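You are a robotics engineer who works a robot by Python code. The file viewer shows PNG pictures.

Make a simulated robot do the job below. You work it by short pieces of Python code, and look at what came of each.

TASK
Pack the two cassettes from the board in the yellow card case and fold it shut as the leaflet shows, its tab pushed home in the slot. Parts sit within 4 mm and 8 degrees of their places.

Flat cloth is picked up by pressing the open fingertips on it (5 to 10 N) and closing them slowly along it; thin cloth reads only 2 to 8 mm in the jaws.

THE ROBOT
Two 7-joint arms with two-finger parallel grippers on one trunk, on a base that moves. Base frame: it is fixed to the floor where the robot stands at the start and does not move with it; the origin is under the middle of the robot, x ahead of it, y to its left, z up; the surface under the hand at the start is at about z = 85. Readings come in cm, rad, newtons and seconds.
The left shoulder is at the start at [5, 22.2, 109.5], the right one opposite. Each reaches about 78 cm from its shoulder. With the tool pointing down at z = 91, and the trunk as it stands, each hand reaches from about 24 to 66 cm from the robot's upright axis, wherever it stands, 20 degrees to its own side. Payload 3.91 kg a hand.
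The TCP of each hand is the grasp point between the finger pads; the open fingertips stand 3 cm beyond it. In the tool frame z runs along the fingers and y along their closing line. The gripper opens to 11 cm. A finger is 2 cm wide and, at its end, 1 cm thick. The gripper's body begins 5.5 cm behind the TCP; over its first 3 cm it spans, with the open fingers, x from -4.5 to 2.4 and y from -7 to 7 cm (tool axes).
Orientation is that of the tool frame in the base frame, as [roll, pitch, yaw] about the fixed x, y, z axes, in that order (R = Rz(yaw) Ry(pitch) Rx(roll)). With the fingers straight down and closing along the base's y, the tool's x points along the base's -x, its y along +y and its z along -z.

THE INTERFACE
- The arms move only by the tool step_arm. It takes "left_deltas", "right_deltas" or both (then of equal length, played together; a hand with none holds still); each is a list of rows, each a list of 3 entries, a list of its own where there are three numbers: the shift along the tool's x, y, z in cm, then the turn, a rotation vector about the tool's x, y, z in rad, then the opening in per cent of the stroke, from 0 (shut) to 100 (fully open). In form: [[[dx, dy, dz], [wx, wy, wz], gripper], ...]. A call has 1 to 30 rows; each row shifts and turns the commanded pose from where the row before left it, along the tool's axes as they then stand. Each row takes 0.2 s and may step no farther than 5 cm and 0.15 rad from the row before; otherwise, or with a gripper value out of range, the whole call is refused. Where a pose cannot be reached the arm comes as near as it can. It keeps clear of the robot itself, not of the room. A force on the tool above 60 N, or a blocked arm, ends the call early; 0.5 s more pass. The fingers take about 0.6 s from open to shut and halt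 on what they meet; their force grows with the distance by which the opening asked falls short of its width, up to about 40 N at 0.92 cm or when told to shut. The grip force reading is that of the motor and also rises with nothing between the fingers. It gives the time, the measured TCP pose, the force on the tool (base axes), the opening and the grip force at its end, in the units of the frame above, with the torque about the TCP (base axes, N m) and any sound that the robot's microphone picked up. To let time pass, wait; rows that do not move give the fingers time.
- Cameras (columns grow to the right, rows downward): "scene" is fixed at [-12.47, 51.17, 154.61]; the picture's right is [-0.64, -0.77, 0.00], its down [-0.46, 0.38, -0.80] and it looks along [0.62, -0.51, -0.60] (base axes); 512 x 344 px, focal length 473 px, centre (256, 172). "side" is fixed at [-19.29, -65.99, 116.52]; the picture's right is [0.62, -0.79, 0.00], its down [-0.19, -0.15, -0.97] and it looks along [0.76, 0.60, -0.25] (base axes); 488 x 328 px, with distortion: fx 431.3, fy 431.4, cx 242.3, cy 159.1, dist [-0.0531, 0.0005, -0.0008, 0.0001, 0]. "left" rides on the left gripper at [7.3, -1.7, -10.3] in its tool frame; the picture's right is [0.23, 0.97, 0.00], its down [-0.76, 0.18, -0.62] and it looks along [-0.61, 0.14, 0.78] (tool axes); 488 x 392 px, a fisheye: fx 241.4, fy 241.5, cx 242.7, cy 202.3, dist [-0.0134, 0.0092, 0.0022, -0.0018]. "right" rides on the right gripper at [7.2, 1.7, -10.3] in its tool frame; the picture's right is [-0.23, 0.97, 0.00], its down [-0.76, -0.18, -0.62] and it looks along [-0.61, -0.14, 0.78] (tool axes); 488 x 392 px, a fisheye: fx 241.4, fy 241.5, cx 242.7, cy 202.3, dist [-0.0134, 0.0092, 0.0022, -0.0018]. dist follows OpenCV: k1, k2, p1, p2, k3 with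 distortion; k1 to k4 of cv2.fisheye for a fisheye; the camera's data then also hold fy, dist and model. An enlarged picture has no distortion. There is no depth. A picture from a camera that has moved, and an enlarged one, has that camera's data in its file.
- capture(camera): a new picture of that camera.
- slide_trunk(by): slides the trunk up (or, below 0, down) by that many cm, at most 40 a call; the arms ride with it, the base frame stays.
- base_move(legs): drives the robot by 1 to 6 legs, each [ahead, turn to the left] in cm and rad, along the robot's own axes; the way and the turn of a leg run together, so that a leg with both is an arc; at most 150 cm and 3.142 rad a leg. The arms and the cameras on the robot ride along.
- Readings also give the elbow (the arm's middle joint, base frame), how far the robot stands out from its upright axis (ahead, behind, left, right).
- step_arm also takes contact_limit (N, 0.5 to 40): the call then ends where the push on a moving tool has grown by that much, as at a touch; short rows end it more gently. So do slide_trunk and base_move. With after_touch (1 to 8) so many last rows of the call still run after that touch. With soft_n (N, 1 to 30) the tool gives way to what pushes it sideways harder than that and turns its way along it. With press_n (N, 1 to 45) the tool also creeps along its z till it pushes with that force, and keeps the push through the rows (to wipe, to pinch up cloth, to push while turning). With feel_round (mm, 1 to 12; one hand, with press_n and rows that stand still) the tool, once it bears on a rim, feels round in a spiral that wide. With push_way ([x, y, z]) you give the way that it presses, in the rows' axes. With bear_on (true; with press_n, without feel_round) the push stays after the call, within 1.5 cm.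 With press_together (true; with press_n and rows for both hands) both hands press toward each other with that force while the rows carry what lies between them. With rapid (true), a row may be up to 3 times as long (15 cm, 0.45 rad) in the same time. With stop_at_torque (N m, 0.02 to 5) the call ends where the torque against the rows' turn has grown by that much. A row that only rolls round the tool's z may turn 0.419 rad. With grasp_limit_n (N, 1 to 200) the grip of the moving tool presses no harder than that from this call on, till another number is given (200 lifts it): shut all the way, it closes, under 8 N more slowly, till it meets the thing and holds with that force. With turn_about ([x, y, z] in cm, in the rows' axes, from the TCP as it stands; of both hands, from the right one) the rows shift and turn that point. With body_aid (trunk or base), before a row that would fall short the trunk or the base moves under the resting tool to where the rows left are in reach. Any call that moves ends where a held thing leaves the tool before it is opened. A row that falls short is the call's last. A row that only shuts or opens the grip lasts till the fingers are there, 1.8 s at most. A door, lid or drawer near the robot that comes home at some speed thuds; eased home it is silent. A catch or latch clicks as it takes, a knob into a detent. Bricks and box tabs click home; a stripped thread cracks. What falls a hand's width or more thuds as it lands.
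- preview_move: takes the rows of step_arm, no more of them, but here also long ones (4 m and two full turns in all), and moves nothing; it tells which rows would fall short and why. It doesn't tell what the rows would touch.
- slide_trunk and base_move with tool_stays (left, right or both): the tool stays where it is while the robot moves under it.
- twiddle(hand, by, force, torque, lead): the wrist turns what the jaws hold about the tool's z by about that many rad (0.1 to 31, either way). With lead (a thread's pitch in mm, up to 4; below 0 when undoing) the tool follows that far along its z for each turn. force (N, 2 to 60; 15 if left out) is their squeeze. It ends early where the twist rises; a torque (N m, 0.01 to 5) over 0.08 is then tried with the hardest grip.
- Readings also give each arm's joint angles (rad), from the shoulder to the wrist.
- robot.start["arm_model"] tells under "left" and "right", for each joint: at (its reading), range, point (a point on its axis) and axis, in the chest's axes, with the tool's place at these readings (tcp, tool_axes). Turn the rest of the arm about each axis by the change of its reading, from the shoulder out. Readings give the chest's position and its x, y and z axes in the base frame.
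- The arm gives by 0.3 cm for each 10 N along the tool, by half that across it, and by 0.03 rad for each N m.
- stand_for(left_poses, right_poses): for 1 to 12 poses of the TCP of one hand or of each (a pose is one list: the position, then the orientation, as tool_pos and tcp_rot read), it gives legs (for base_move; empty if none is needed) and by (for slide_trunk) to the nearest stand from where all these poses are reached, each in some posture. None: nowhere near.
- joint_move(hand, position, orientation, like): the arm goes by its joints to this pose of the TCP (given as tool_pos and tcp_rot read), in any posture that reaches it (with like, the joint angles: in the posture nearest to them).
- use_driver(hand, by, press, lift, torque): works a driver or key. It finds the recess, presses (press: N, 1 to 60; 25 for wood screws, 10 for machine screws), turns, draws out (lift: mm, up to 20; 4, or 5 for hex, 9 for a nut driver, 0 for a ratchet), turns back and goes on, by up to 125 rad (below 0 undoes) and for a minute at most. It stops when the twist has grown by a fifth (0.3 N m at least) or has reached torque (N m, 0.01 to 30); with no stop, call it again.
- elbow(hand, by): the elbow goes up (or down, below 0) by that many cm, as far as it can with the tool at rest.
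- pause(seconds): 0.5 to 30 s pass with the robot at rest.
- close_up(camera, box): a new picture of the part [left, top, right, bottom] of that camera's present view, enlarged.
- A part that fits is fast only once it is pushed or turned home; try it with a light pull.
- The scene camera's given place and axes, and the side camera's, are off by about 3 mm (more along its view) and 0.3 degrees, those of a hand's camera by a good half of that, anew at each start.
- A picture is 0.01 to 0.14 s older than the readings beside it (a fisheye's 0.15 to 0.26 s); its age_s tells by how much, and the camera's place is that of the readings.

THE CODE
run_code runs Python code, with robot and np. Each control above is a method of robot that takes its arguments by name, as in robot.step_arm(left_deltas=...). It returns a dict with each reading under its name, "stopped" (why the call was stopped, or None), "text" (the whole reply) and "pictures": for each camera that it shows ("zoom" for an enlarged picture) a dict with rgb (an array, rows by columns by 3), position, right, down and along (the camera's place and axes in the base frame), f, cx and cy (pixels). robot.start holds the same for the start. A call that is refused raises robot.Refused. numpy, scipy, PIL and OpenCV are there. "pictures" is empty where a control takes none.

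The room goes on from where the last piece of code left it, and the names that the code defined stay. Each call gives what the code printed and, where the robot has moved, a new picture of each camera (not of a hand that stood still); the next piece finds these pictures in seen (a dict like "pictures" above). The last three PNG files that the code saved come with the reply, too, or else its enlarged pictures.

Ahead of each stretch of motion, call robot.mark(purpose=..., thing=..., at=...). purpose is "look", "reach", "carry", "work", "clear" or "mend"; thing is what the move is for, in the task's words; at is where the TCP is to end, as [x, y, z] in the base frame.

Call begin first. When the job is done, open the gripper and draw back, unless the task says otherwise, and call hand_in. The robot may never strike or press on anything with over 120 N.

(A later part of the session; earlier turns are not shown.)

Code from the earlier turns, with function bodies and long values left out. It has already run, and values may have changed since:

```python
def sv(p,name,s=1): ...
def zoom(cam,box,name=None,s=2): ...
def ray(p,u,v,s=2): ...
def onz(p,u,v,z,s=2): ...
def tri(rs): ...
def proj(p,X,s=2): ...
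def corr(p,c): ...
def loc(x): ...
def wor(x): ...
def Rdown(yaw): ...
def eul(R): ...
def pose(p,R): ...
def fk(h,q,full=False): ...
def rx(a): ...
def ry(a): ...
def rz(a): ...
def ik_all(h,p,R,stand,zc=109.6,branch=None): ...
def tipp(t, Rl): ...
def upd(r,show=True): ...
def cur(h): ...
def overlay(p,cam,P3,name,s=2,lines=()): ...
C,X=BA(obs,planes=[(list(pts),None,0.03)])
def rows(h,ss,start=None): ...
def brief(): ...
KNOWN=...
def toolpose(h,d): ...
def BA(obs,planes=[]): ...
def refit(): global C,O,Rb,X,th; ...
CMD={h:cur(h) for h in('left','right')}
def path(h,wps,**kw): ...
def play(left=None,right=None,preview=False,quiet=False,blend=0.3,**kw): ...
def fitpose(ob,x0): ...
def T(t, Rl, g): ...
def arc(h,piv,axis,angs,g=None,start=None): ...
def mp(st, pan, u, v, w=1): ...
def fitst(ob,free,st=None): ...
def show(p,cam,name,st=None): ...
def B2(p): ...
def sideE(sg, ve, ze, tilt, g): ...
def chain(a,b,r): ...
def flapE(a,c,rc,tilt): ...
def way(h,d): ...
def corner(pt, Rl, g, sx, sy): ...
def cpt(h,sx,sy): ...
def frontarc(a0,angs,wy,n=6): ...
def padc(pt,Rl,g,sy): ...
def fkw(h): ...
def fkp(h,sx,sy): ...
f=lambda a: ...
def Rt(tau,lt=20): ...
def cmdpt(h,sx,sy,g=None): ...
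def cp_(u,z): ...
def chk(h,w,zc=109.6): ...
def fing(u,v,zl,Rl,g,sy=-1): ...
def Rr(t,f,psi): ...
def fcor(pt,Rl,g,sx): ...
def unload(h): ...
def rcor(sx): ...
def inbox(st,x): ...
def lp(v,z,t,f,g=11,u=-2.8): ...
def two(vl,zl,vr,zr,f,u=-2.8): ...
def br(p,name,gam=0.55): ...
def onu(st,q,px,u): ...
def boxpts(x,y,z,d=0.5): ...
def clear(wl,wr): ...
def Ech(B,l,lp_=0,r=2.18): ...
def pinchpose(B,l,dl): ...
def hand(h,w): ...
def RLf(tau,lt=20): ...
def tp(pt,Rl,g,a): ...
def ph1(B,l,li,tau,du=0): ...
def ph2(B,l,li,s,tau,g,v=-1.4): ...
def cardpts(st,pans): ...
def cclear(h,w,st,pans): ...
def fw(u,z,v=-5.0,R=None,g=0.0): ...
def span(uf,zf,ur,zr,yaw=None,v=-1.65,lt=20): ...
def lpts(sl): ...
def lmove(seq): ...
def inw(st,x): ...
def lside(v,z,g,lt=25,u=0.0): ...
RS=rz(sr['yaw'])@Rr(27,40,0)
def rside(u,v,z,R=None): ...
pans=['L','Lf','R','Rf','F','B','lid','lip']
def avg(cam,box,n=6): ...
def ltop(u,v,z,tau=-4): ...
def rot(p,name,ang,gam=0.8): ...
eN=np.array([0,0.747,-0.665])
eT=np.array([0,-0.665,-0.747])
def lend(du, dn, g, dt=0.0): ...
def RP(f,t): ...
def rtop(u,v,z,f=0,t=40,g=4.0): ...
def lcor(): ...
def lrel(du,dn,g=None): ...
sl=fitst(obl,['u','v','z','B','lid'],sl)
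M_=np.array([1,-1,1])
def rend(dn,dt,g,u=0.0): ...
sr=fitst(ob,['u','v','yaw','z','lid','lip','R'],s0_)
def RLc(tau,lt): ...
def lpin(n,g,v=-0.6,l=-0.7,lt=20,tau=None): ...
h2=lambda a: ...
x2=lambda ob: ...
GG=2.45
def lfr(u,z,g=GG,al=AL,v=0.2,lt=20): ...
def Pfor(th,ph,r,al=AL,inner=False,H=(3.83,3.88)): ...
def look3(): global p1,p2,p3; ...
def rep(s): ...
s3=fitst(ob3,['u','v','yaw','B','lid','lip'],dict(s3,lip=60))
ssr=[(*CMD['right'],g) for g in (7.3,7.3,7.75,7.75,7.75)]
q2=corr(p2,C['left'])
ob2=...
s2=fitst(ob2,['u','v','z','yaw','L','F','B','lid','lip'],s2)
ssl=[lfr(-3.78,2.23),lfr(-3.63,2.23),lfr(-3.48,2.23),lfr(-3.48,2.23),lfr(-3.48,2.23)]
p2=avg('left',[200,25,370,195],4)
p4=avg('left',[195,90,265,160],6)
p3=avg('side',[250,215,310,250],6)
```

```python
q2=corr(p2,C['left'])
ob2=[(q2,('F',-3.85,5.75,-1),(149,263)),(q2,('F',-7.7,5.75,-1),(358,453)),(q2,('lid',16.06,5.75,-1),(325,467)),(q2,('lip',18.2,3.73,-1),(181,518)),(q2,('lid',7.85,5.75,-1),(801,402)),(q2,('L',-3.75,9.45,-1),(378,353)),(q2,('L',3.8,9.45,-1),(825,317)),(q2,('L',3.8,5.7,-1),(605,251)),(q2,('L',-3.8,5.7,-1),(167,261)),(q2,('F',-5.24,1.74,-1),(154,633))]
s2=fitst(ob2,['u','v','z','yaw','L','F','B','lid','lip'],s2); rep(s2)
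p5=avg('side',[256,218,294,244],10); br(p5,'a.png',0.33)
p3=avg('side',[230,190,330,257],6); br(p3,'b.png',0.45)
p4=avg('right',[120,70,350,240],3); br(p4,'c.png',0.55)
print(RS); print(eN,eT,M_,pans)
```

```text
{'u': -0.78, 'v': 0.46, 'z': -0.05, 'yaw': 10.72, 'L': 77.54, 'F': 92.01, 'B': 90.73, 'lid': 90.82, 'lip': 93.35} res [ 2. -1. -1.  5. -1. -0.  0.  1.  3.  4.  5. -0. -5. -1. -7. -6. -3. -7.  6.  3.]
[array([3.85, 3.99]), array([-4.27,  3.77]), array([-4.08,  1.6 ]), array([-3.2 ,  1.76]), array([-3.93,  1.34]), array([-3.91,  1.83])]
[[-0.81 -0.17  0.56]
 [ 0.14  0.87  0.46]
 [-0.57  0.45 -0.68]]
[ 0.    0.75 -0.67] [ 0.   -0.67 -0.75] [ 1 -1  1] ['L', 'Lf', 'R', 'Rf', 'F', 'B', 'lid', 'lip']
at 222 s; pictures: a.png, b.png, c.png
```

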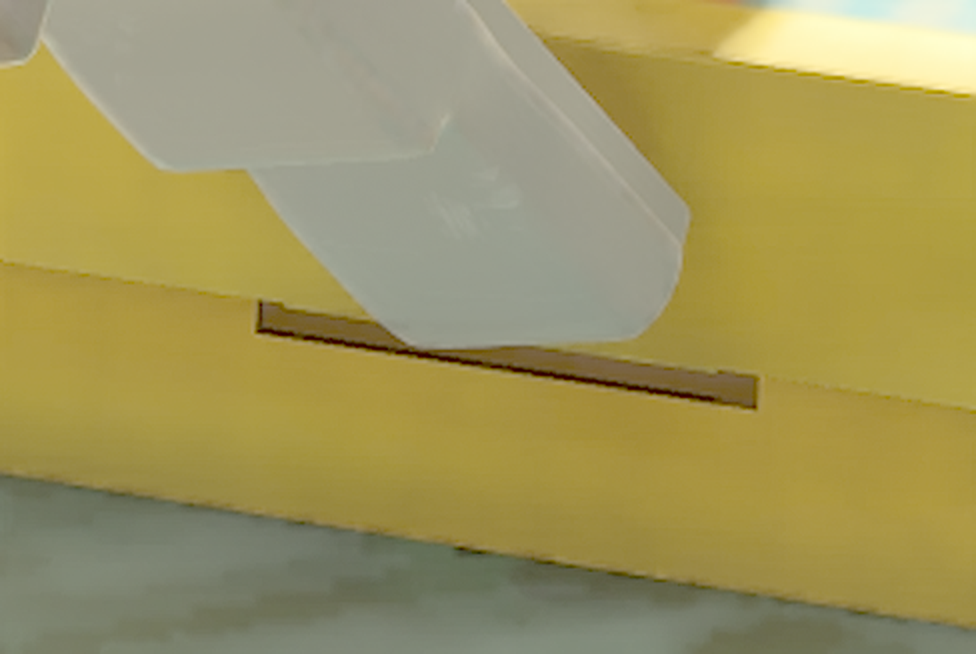

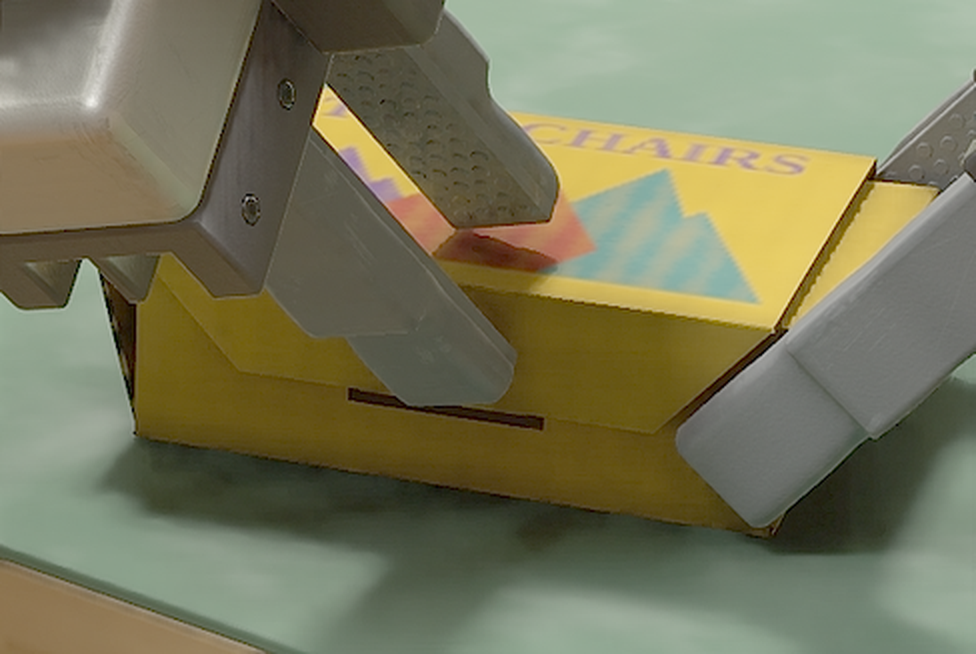

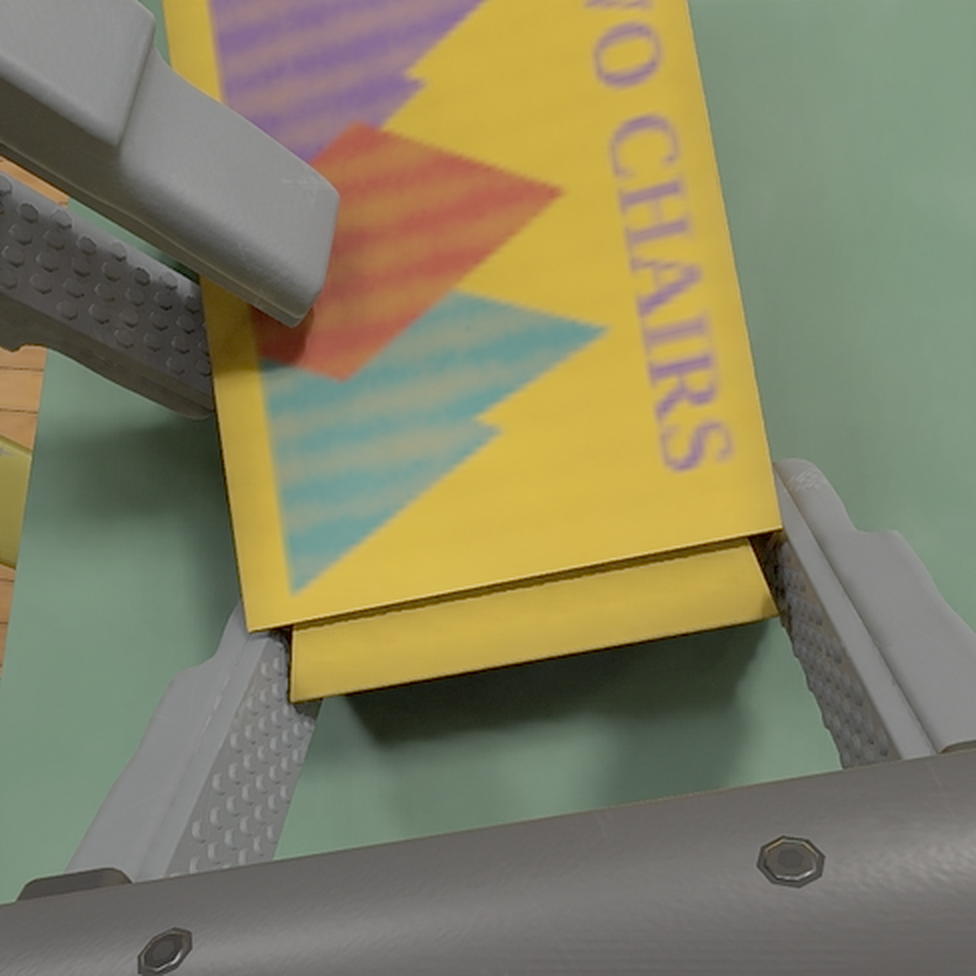

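```python
q3=corr(p3,C['side'])
ob3=[(q3,('lid',16.06,-5.75,-1),(773,332)),(q3,('lip',18.2,-3.73,-1),(654,433)),(q3,('lip',18.2,3.73,-1),(238,371)),(q3,('F',-3.9,5.75,-1),(135,434)),(q3,('F',-3.9,-5.75,-1),(772,538)),(q3,('lid',7.9,-5.75,-1),(875,157)),(q3,('F',-5.24,1.74,-1),(348,401)),(q3,('F',-5.24,-1.74,-1),(544,431))]
s3=fitst(ob3,['u','v','yaw','lid','lip'],dict(s3,B=91,F=92,lid=90,lip=92)); rep(s3)
w1=lfr(-4.4,3.0); w2=lfr(-4.0,4.9,al=26,v=3.6,lt=22)
sl0,sr0=dict(sl),dict(sr)
sl.update(u=-0.95,v=0.48,yaw=10.6,L=77.5,Lf=100,R=76,Rf=101,F=92,B=91,lid=90.5,lip=93,tab=92)
sr.update(u=-0.93,v=0.37,yaw=10.8,L=77.5,Lf=100,R=76,Rf=101,F=92,B=91,lid=90.5,lip=93,tab=92)
def rp(v,z,g,t=41.7): return tp(inw(sr,[0,v,z]),RP(0,t),g,[1,0,3])
w3=tp(inw(sl,[-0.8,7.4,5.0]),RLc(-7,25),GG,[-1,0,3]); w4=lside(7.25,3.05,GG)
ssl=path('left',[w1,w2,w3,w4],n=11,rnd=0.3)
ssr=[(*CMD['right'],7.75),(*CMD['right'],8.7),rp(-4.7,1.9,9.4),rp(-5.7,2.3,9.4),rp(-6.7,2.7,9.4),rp(-7.4,3.0,9.4),rp(-7.5,3.05,9.0),rp(-7.5,3.05,7.2),rp(-7.45,3.05,5.4),rp(-7.35,3.05,3.8),rp(-7.25,3.05,3.0)]
print([cclear('left',s,sl,pans) for s in ssl]); print([cclear('right',s,sr,pans) for s in ssr]); print([clear(a,b) for a,b in zip(ssl,ssr)])
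print([chk('left',s)[0] for s in ssl],[chk('right',s)[0] for s in ssr])
for v in (6.85,6.5,6.2,5.95,5.85,5.85):
    ssl.append(lside(v,3.05,GG)); ssr.append(rp(-v,3.05,3.0))
ok=play(left=ssl,right=ssr,preview=True)
```

```text
{'u': -1.3, 'v': 0.18, 'yaw': 10.03, 'lid': 90.54, 'lip': 96.86} res [ 2.  0.  2.  1. -1. -1. -4.  3.  0.  2.  4. -3. -1. -2. -2. -2.]
[array([3.83, 3.99]), array([-4.29,  3.78]), array([-3.97,  1.62]), array([-3.09,  1.83]), array([-3.93,  1.34]), array([-3.91,  1.83])]
[0.16, 0.29, 0.55, 0.88, 0.62, 0.56, 0.84, 1.23, 0.96, 0.74, 0.82]
[0.1, 0.34, 0.66, 0.84, 0.94, 1.26, 1.19, 0.96, 0.92, 0.82, 0.72]
[3.2, 4.4, 6.1, 8.2, 10.3, 12.1, 13.4, 14.6, 14.9, 14.7, 14.6]
[np.float64(32.9), np.float64(31.4), np.float64(29.8), np.float64(28.3), np.float64(26.9), np.float64(25.8), np.float64(24.8), np.float64(24.2), np.float64(24.6), np.float64(25.3), np.float64(25.7)] [np.float64(47.7), np.float64(47.7), np.float64(47.9), np.float64(48.4), np.float64(48.8), np.float64(49.2), np.float64(49.2), np.float64(49.2), np.float64(49.2), np.float64(49.2), np.float64(49.1)]
every row is in reach
at 222 s; pictures: scene, side
```

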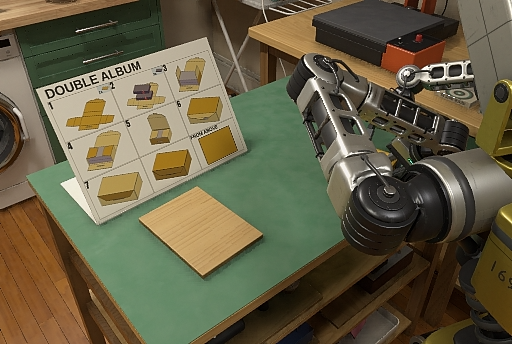

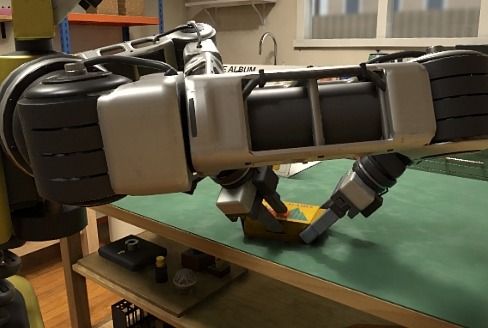

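```python
robot.mark(purpose='reach',thing='side walls of the card case',at=[float(x) for x in ssl[10][0]])
r=play(left=ssl[:11],right=ssr[:11],blend=0.3)
p2=avg('left',[140,60,380,260],3); br(p2,'a.png',0.6)
p4=avg('right',[120,50,360,250],3); br(p4,'b.png',0.6)
p3=avg('side',[230,190,330,257],6); br(p3,'c.png',0.45)
```

```text
left err [-0.01  0.08 -0.04] [ 0.06 -0.12  0.1 ]
right err [ 0.02  0.32 -0.  ] [0.03 0.35 0.07]
t 224.7 stopped None []
left tcp [ 37.28 -18.81  90.34] tip(box) [-2.46  8.58  2.62] rot [-80.33  -4.62 -24.58] F [ 0.05  0.5  -1.2 ] M [-0.01 -0.02 -0.02] gap 2.41 0.1 q [1.677, 0.775, -1.759, 2.353, 1.251, -1.101, 0.744]
right tcp [ 42.95 -37.25  89.63] tip(box) [ 0.57 -7.16  2.39] rot [-82.07   7.47  41.28] F [-0.1   0.01  0.1 ] M [0. 0. 0.] gap 3.04 0.0 q [1.674, 0.513, -1.948, 1.272, -0.625, 1.328, -1.717]
at 225 s; pictures: scene, right, left, side, a.png, b.png, c.png
```

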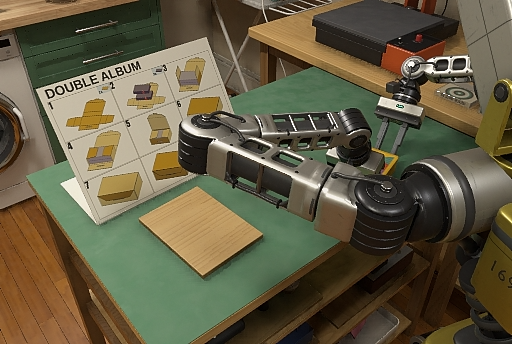

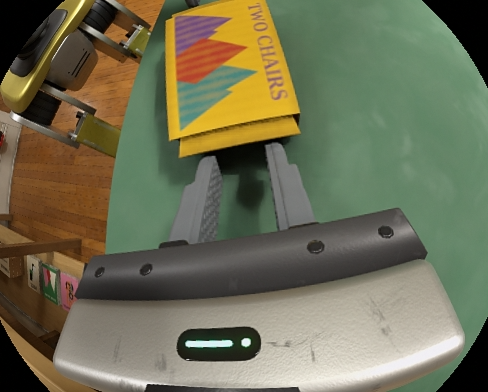

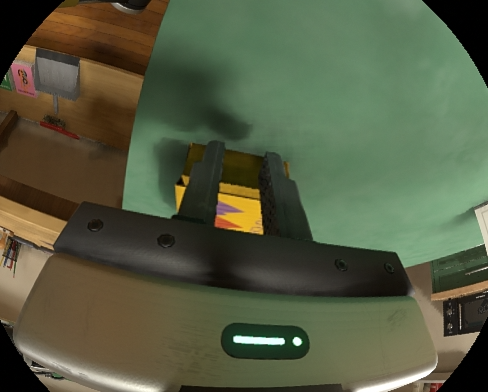

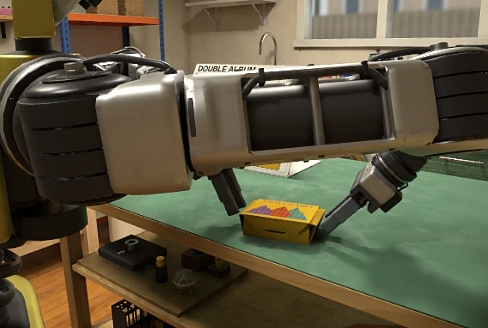

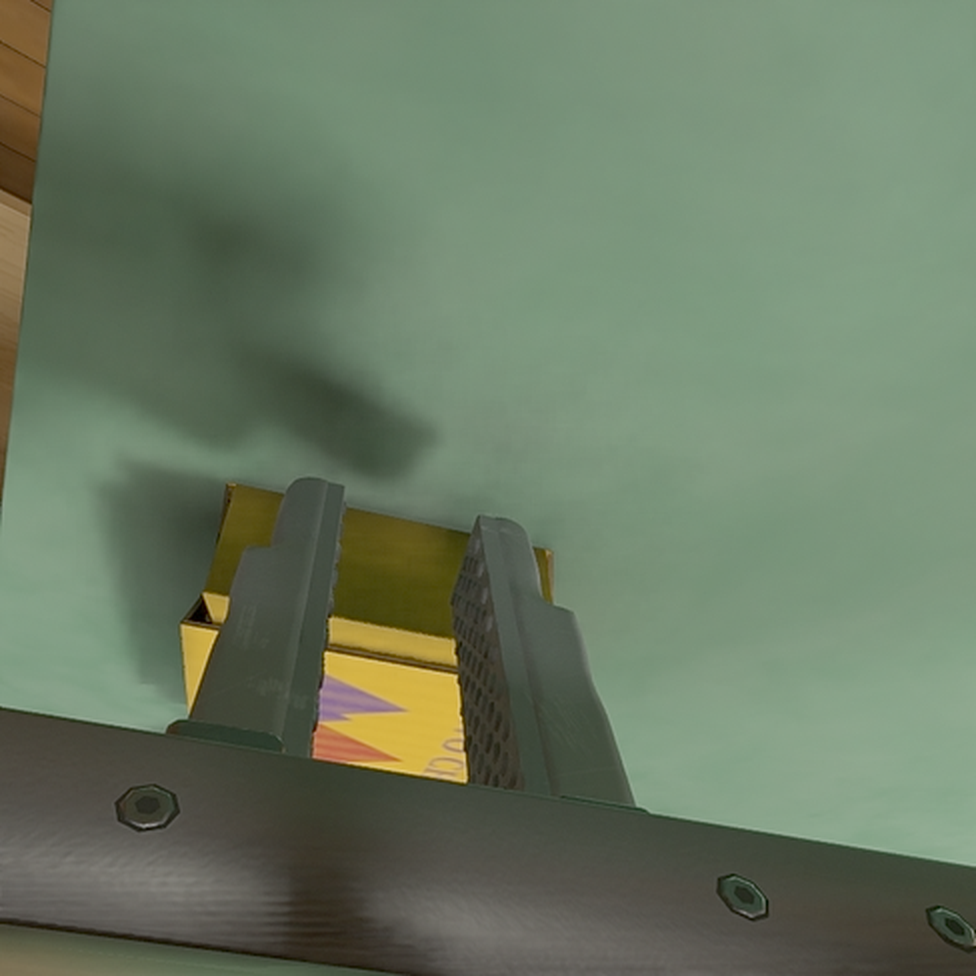

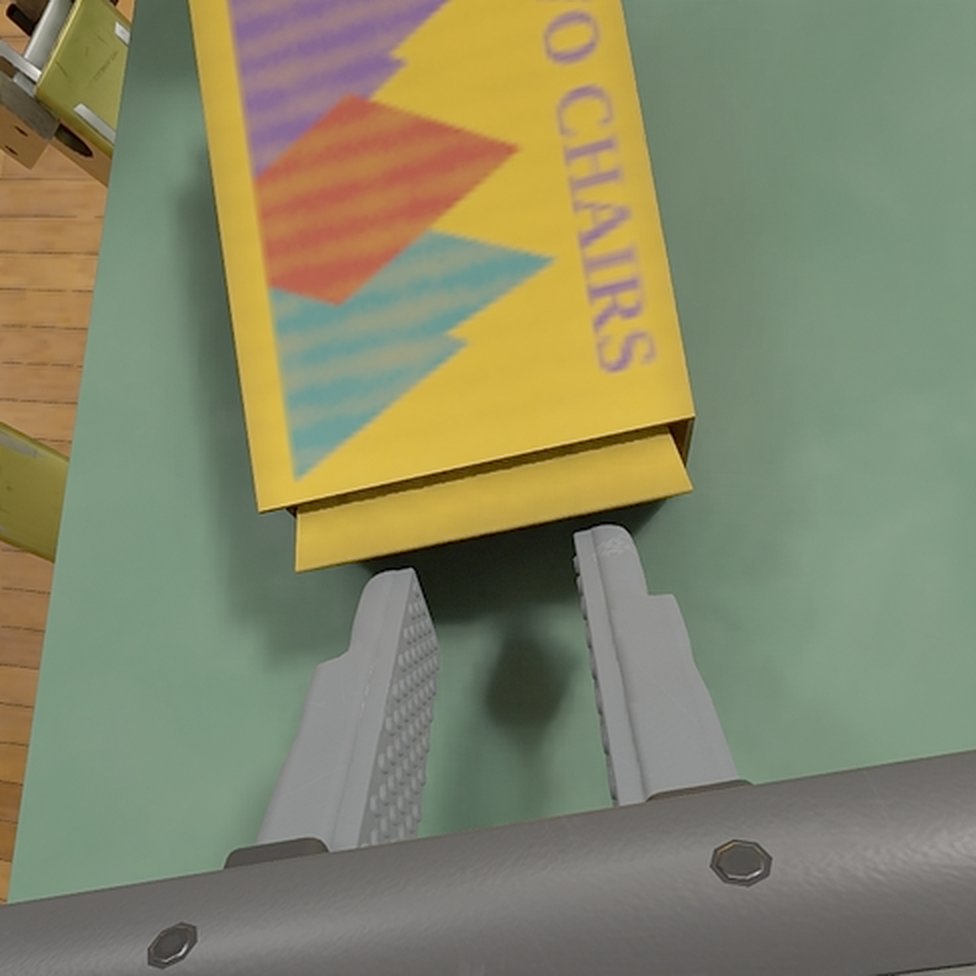

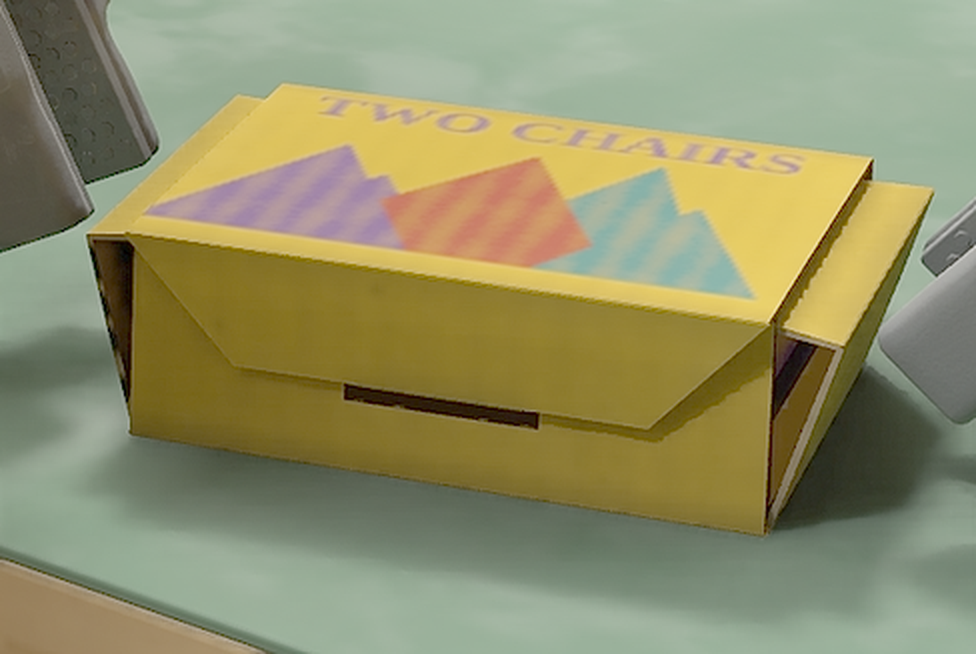

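```python
q3=corr(p3,C['side'])
ob3=[(q3,('lid',16.06,-5.75,-1),(769,325)),(q3,('lid',16.06,5.75,-1),(126,233)),(q3,('lip',18.2,-3.73,-1),(649,429)),(q3,('lip',18.2,3.73,-1),(232,367)),(q3,('F',-3.9,5.75,-1),(130,433)),(q3,('F',-3.9,-5.75,-1),(765,535)),(q3,('lid',7.9,-5.75,-1),(872,158)),(q3,('lid',7.9,5.75,-1),(281,83)),(q3,('F',-5.24,1.74,-1),(344,399)),(q3,('F',-5.24,-1.74,-1),(539,429)),(q3,('R',-3.8,-9.45,-1),(841,346)),(q3,('R',3.8,-9.45,-1),(936,186)),(q3,('L',-3.8,9.45,-1),(86,234))]
s3=fitst(ob3,['u','v','yaw','B','lid','lip','L','R'],s3); rep(s3)
robot.mark(purpose='work',thing='side walls of the card case',at=[float(x) for x in ssl[-1][0]])
vs=(6.9,6.55,6.25,6.0,5.8,5.8,5.8)
vr=(6.95,6.65,6.35,6.1,5.9,5.9,5.9)
r=play(left=[lside(v,3.05,GG) for v in vs],right=[rp(-v,3.05,3.0) for v in vr],blend=0)
p2=avg('left',[160,120,320,240],3); br(p2,'a.png',0.6)
p4=avg('right',[120,50,360,250],3); br(p4,'b.png',0.6)
p3=avg('side',[230,190,330,257],6); br(p3,'c.png',0.45)
```

```text
{'u': -1.24, 'v': 0.24, 'yaw': 9.68, 'B': 92.09, 'lid': 88.6, 'lip': 95.25, 'L': 77.71, 'R': 74.56} res [ 1.  1. -8. -1.  1.  1. -1. -1. -1.  1.  4.  3.  5. -3. -2. -4.  1. -2.  0. -2.  0. -0. -1.  3. -0. -0.]
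[array([3.75, 3.99]), array([-4.37,  3.89]), array([-4.14,  1.73]), array([-3.26,  1.9 ]), array([-3.93,  1.34]), array([-3.91,  1.83])]
left err [ 0.04 -0.14  0.13] [ 0.09 -0.22  0.09]
right err [-0.06  0.24 -0.07] [0.08 0.36 0.07]
t 226.1 stopped None []
left tcp [ 37.78 -20.41  90.51] tip(box) [-2.13  6.93  2.79] rot [-80.39  -4.71 -24.56] F [ 0.44  0.35 -0.3 ] M [-0.01  0.01  0.02] gap 2.41 0.0 q [1.674, 0.723, -1.749, 2.304, 1.258, -1.105, 0.747]
right tcp [ 42.49 -36.05  89.56] tip(box) [ 0.24 -5.92  2.33] rot [-82.07   7.47  41.33] F [-0.33  0.64  0.7 ] M [ 0.01 -0.    0.01] gap 3.04 0.0 q [1.677, 0.511, -1.946, 1.312, -0.632, 1.299, -1.689]
at 226 s; pictures: scene, right, left, side, a.png, b.png, c.png
```

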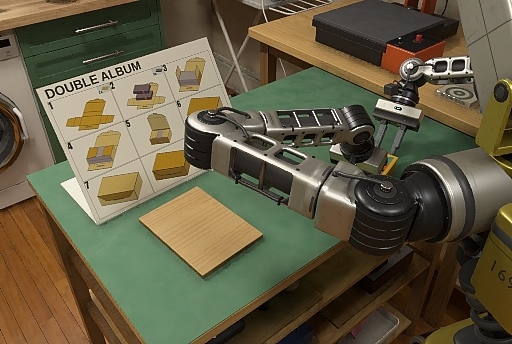

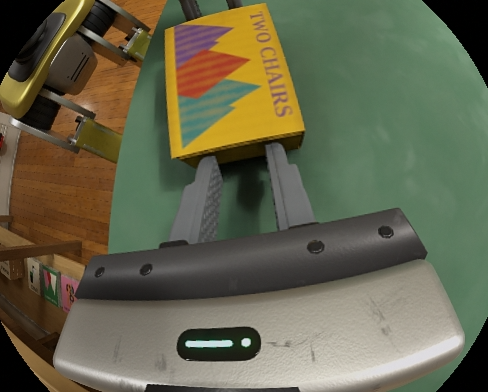

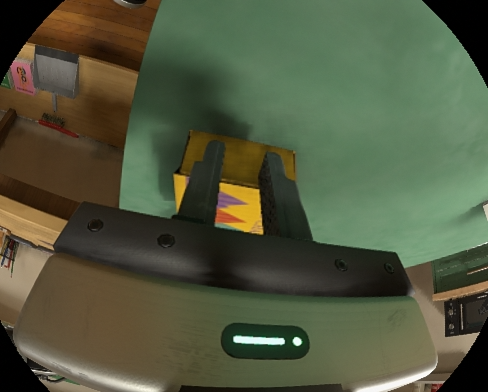

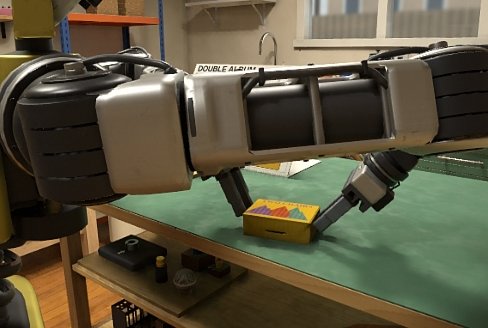

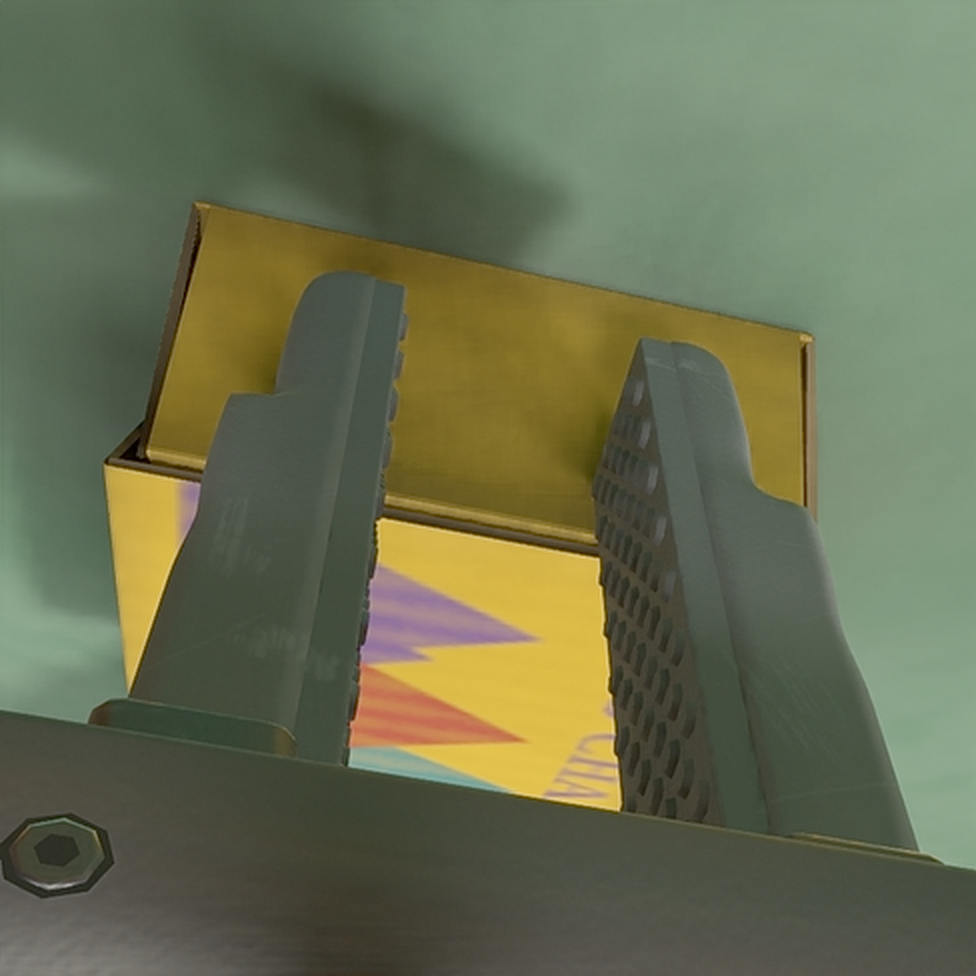

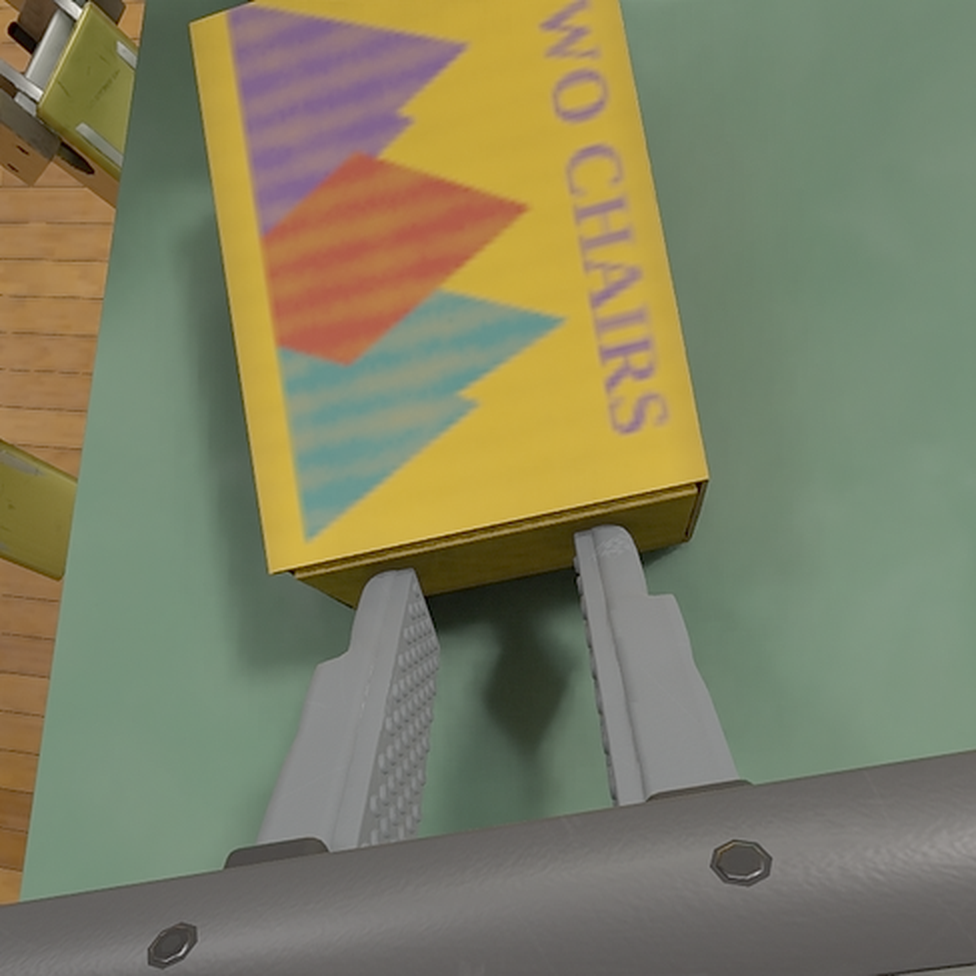

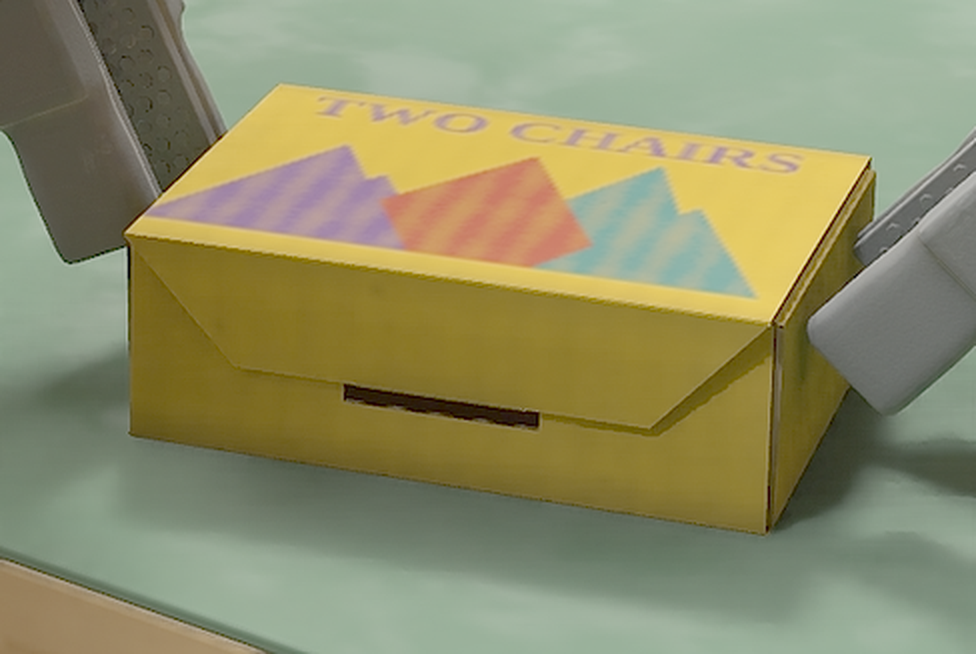

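```python
r=play(left=[lside(v,3.05,GG) for v in (5.68,5.62,5.62)],right=[rp(-v,3.05,3.0) for v in (5.78,5.72,5.72)],blend=0)
p3=avg('side',[230,190,330,257],4); br(p3,'a.png',0.45)
robot.mark(purpose='clear',thing='card case',at=[float(x) for x in lside(7.3,3.5,GG)[0]])
r=play(left=[lside(v,z,g) for v,z,g in ((6.0,3.05,GG),(6.7,3.2,GG),(7.2,3.45,4.0),(7.3,3.5,5.5))],right=[rp(-v,z,g) for v,z,g in ((6.1,3.05,3),(6.8,3.2,3),(7.3,3.45,4.5),(7.4,3.5,6))],blend=0)
p2=avg('left',[160,120,320,240],3); br(p2,'b.png',0.6)
p3=avg('side',[230,190,330,257],6); br(p3,'c.png',0.45)
```

```text
left err [-0.03 -0.    0.1 ] [ 0.33 -0.04  0.16]
right err [ 0.01  0.11 -0.09] [-0.12  0.44  0.07]
t 226.8 stopped None []
left tcp [ 37.74 -20.45  90.48] tip(box) [-2.18  6.91  2.75] rot [-80.26  -4.59 -24.29] F [-0.6   3.79 -0.9 ] M [0.08 0.03 0.02] gap 2.41 0.1 q [1.674, 0.719, -1.749, 2.302, 1.262, -1.107, 0.749]
right tcp [ 42.52 -36.    89.54] tip(box) [ 0.27 -5.88  2.3 ] rot [-82.14   7.54  41.15] F [ 0.69 -2.89  0.  ] M [-0.03  0.04  0.01] gap 3.04 0.0 q [1.677, 0.51, -1.946, 1.312, -0.634, 1.295, -1.686]
left err [ 0.07 -0.    0.  ] [ 0.07 -0.17  0.07]
right err [ 0.03  0.28 -0.06] [-0.11 -0.01 -0.02]
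t 228.1 stopped None []
left tcp [ 37.36 -18.83  90.83] tip(box) [-2.38  8.55  3.11] rot [-80.39  -4.65 -24.57] F [-0.5   0.05  0.6 ] M [ 0.01 -0.   -0.01] gap 5.53 0.1 q [1.7, 0.777, -1.761, 2.358, 1.269, -1.101, 0.745]
right tcp [ 43.01 -37.43  90.02] tip(box) [ 0.63 -7.35  2.78] rot [-81.92   7.15  41.09] F [ 0.16  0.59 -0.7 ] M [ 0.    0.01 -0.03] gap 5.96 0.1 q [1.677, 0.517, -1.939, 1.269, -0.632, 1.339, -1.714]
at 228 s; pictures: scene, right, left, side, a.png, b.png, c.png
```

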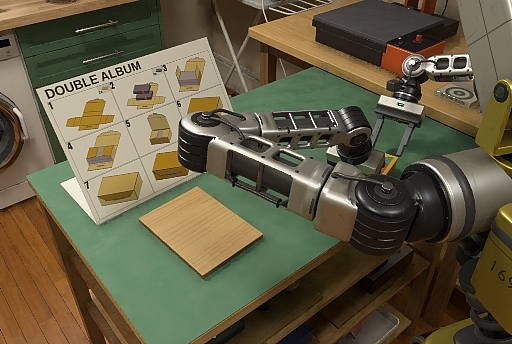

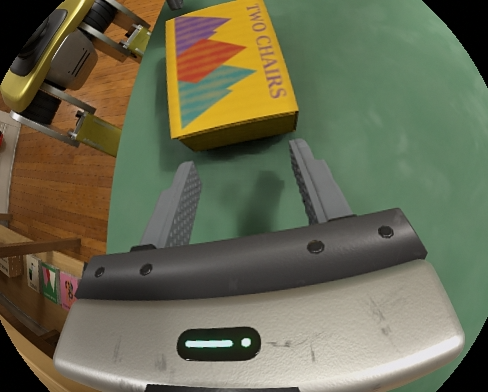

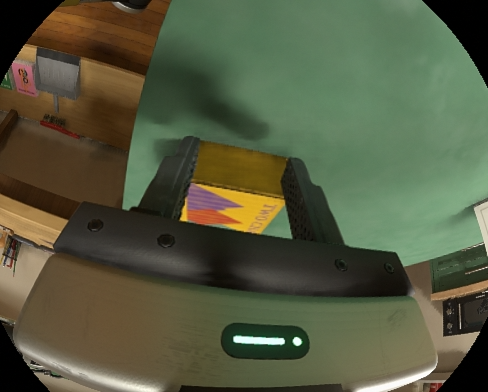

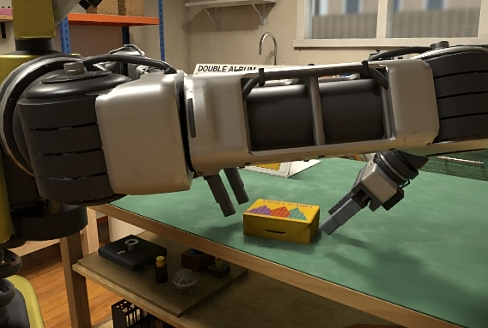

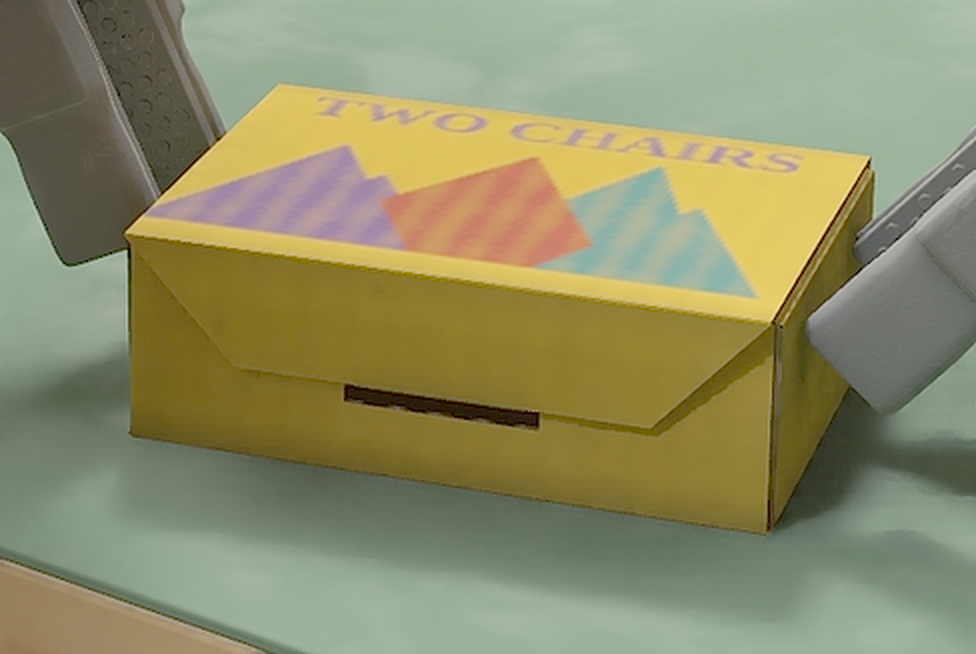

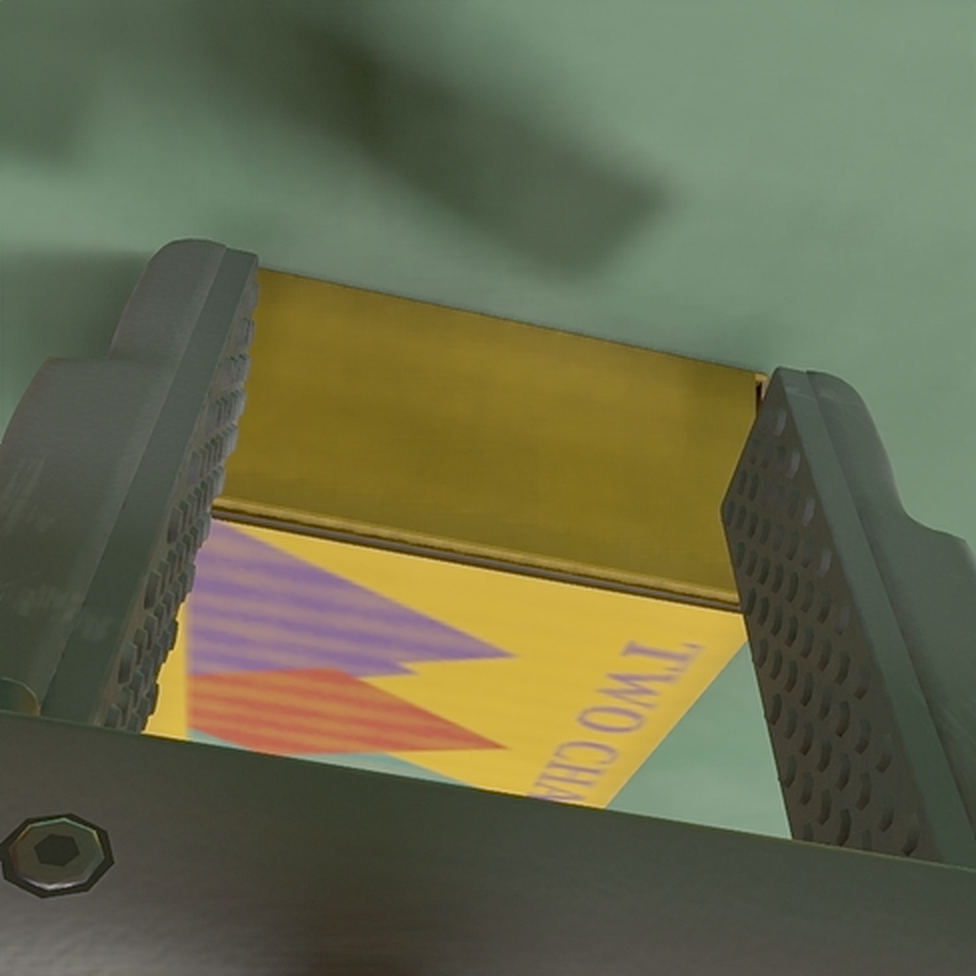

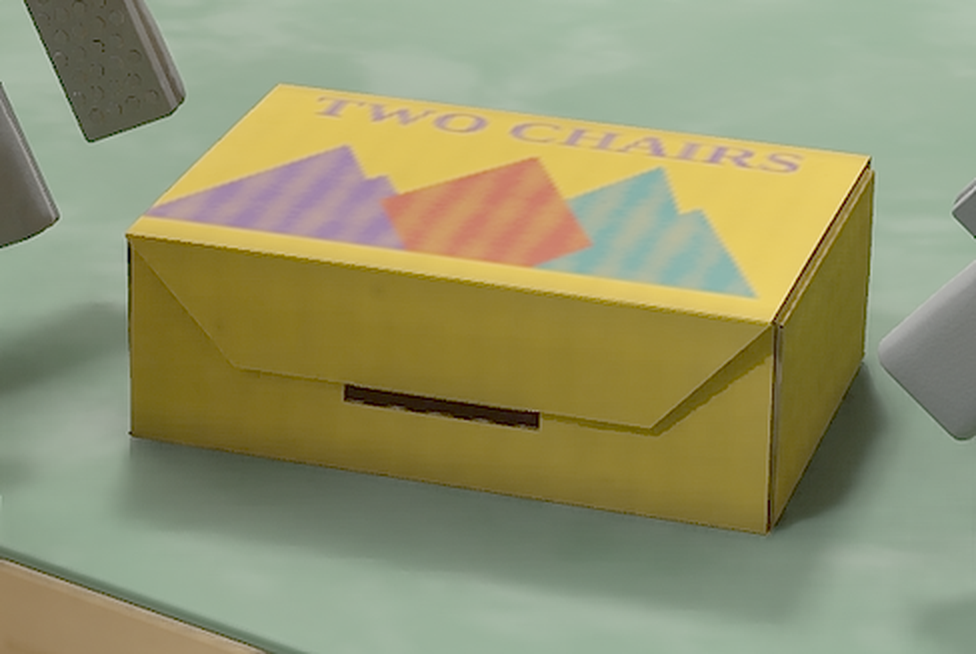

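```python
pa=p3
r=upd(robot.pause(seconds=5),False); print([l for l in r['text'].split('\n') if not l.startswith(KNOWN)])
p3=avg('side',[230,190,330,257],6)
d=np.abs(np.asarray(p3['rgb'],float)-np.asarray(pa['rgb'],float)).mean(2); print('change',d.mean(),np.percentile(d,99.9))
q3=corr(p3,C['side'])
ob3=[(q3,('lid',16.06,-5.75,-1),(770,325)),(q3,('lid',16.06,5.75,-1),(125,235)),(q3,('lip',18.2,-3.73,-1),(652,428)),(q3,('lip',18.2,3.73,-1),(234,367)),(q3,('F',-3.9,5.75,-1),(130,434)),(q3,('F',-3.9,-5.75,-1),(766,533)),(q3,('lid',7.9,-5.75,-1),(870,156)),(q3,('lid',7.9,5.75,-1),(278,84)),(q3,('F',-5.24,1.74,-1),(344,400)),(q3,('F',-5.24,-1.74,-1),(540,429)),(q3,('R',-3.8,-9.45,-1),(783,330)),(q3,('R',3.8,-9.45,-1),(875,171))]
s3=fitst(ob3,['u','v','yaw','B','lid','lip','R'],dict(s3,L=90,R=90)); rep(s3)
p5=avg('side',[256,218,294,244],12); br(p5,'a.png',0.33)
p6=avg('scene',[35,35,255,230],4); br(p6,'b.png',0.8)
p7=avg('right',[150,90,320,190],4); br(p7,'c.png',0.5)
```

```text
[]
change 0.7126061145368561 57.086111111116935
{'u': -1.27, 'v': 0.26, 'yaw': 10.21, 'B': 91.69, 'lid': 89.16, 'lip': 96.94, 'R': 90.48} res [ 2.  1. -7. -0.  0.  1. -1. -1. -2.  2.  4.  4.  5. -3. -3. -5.  1. -3. -0. -2. -1. -2.  1.  2.]
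[array([3.78, 3.99]), array([-4.34,  3.87]), array([-4.04,  1.71]), array([-3.17,  1.92]), array([-3.93,  1.34]), array([-3.91,  1.83])]
at 233 s; pictures: scene, side, a.png, b.png, c.png
```

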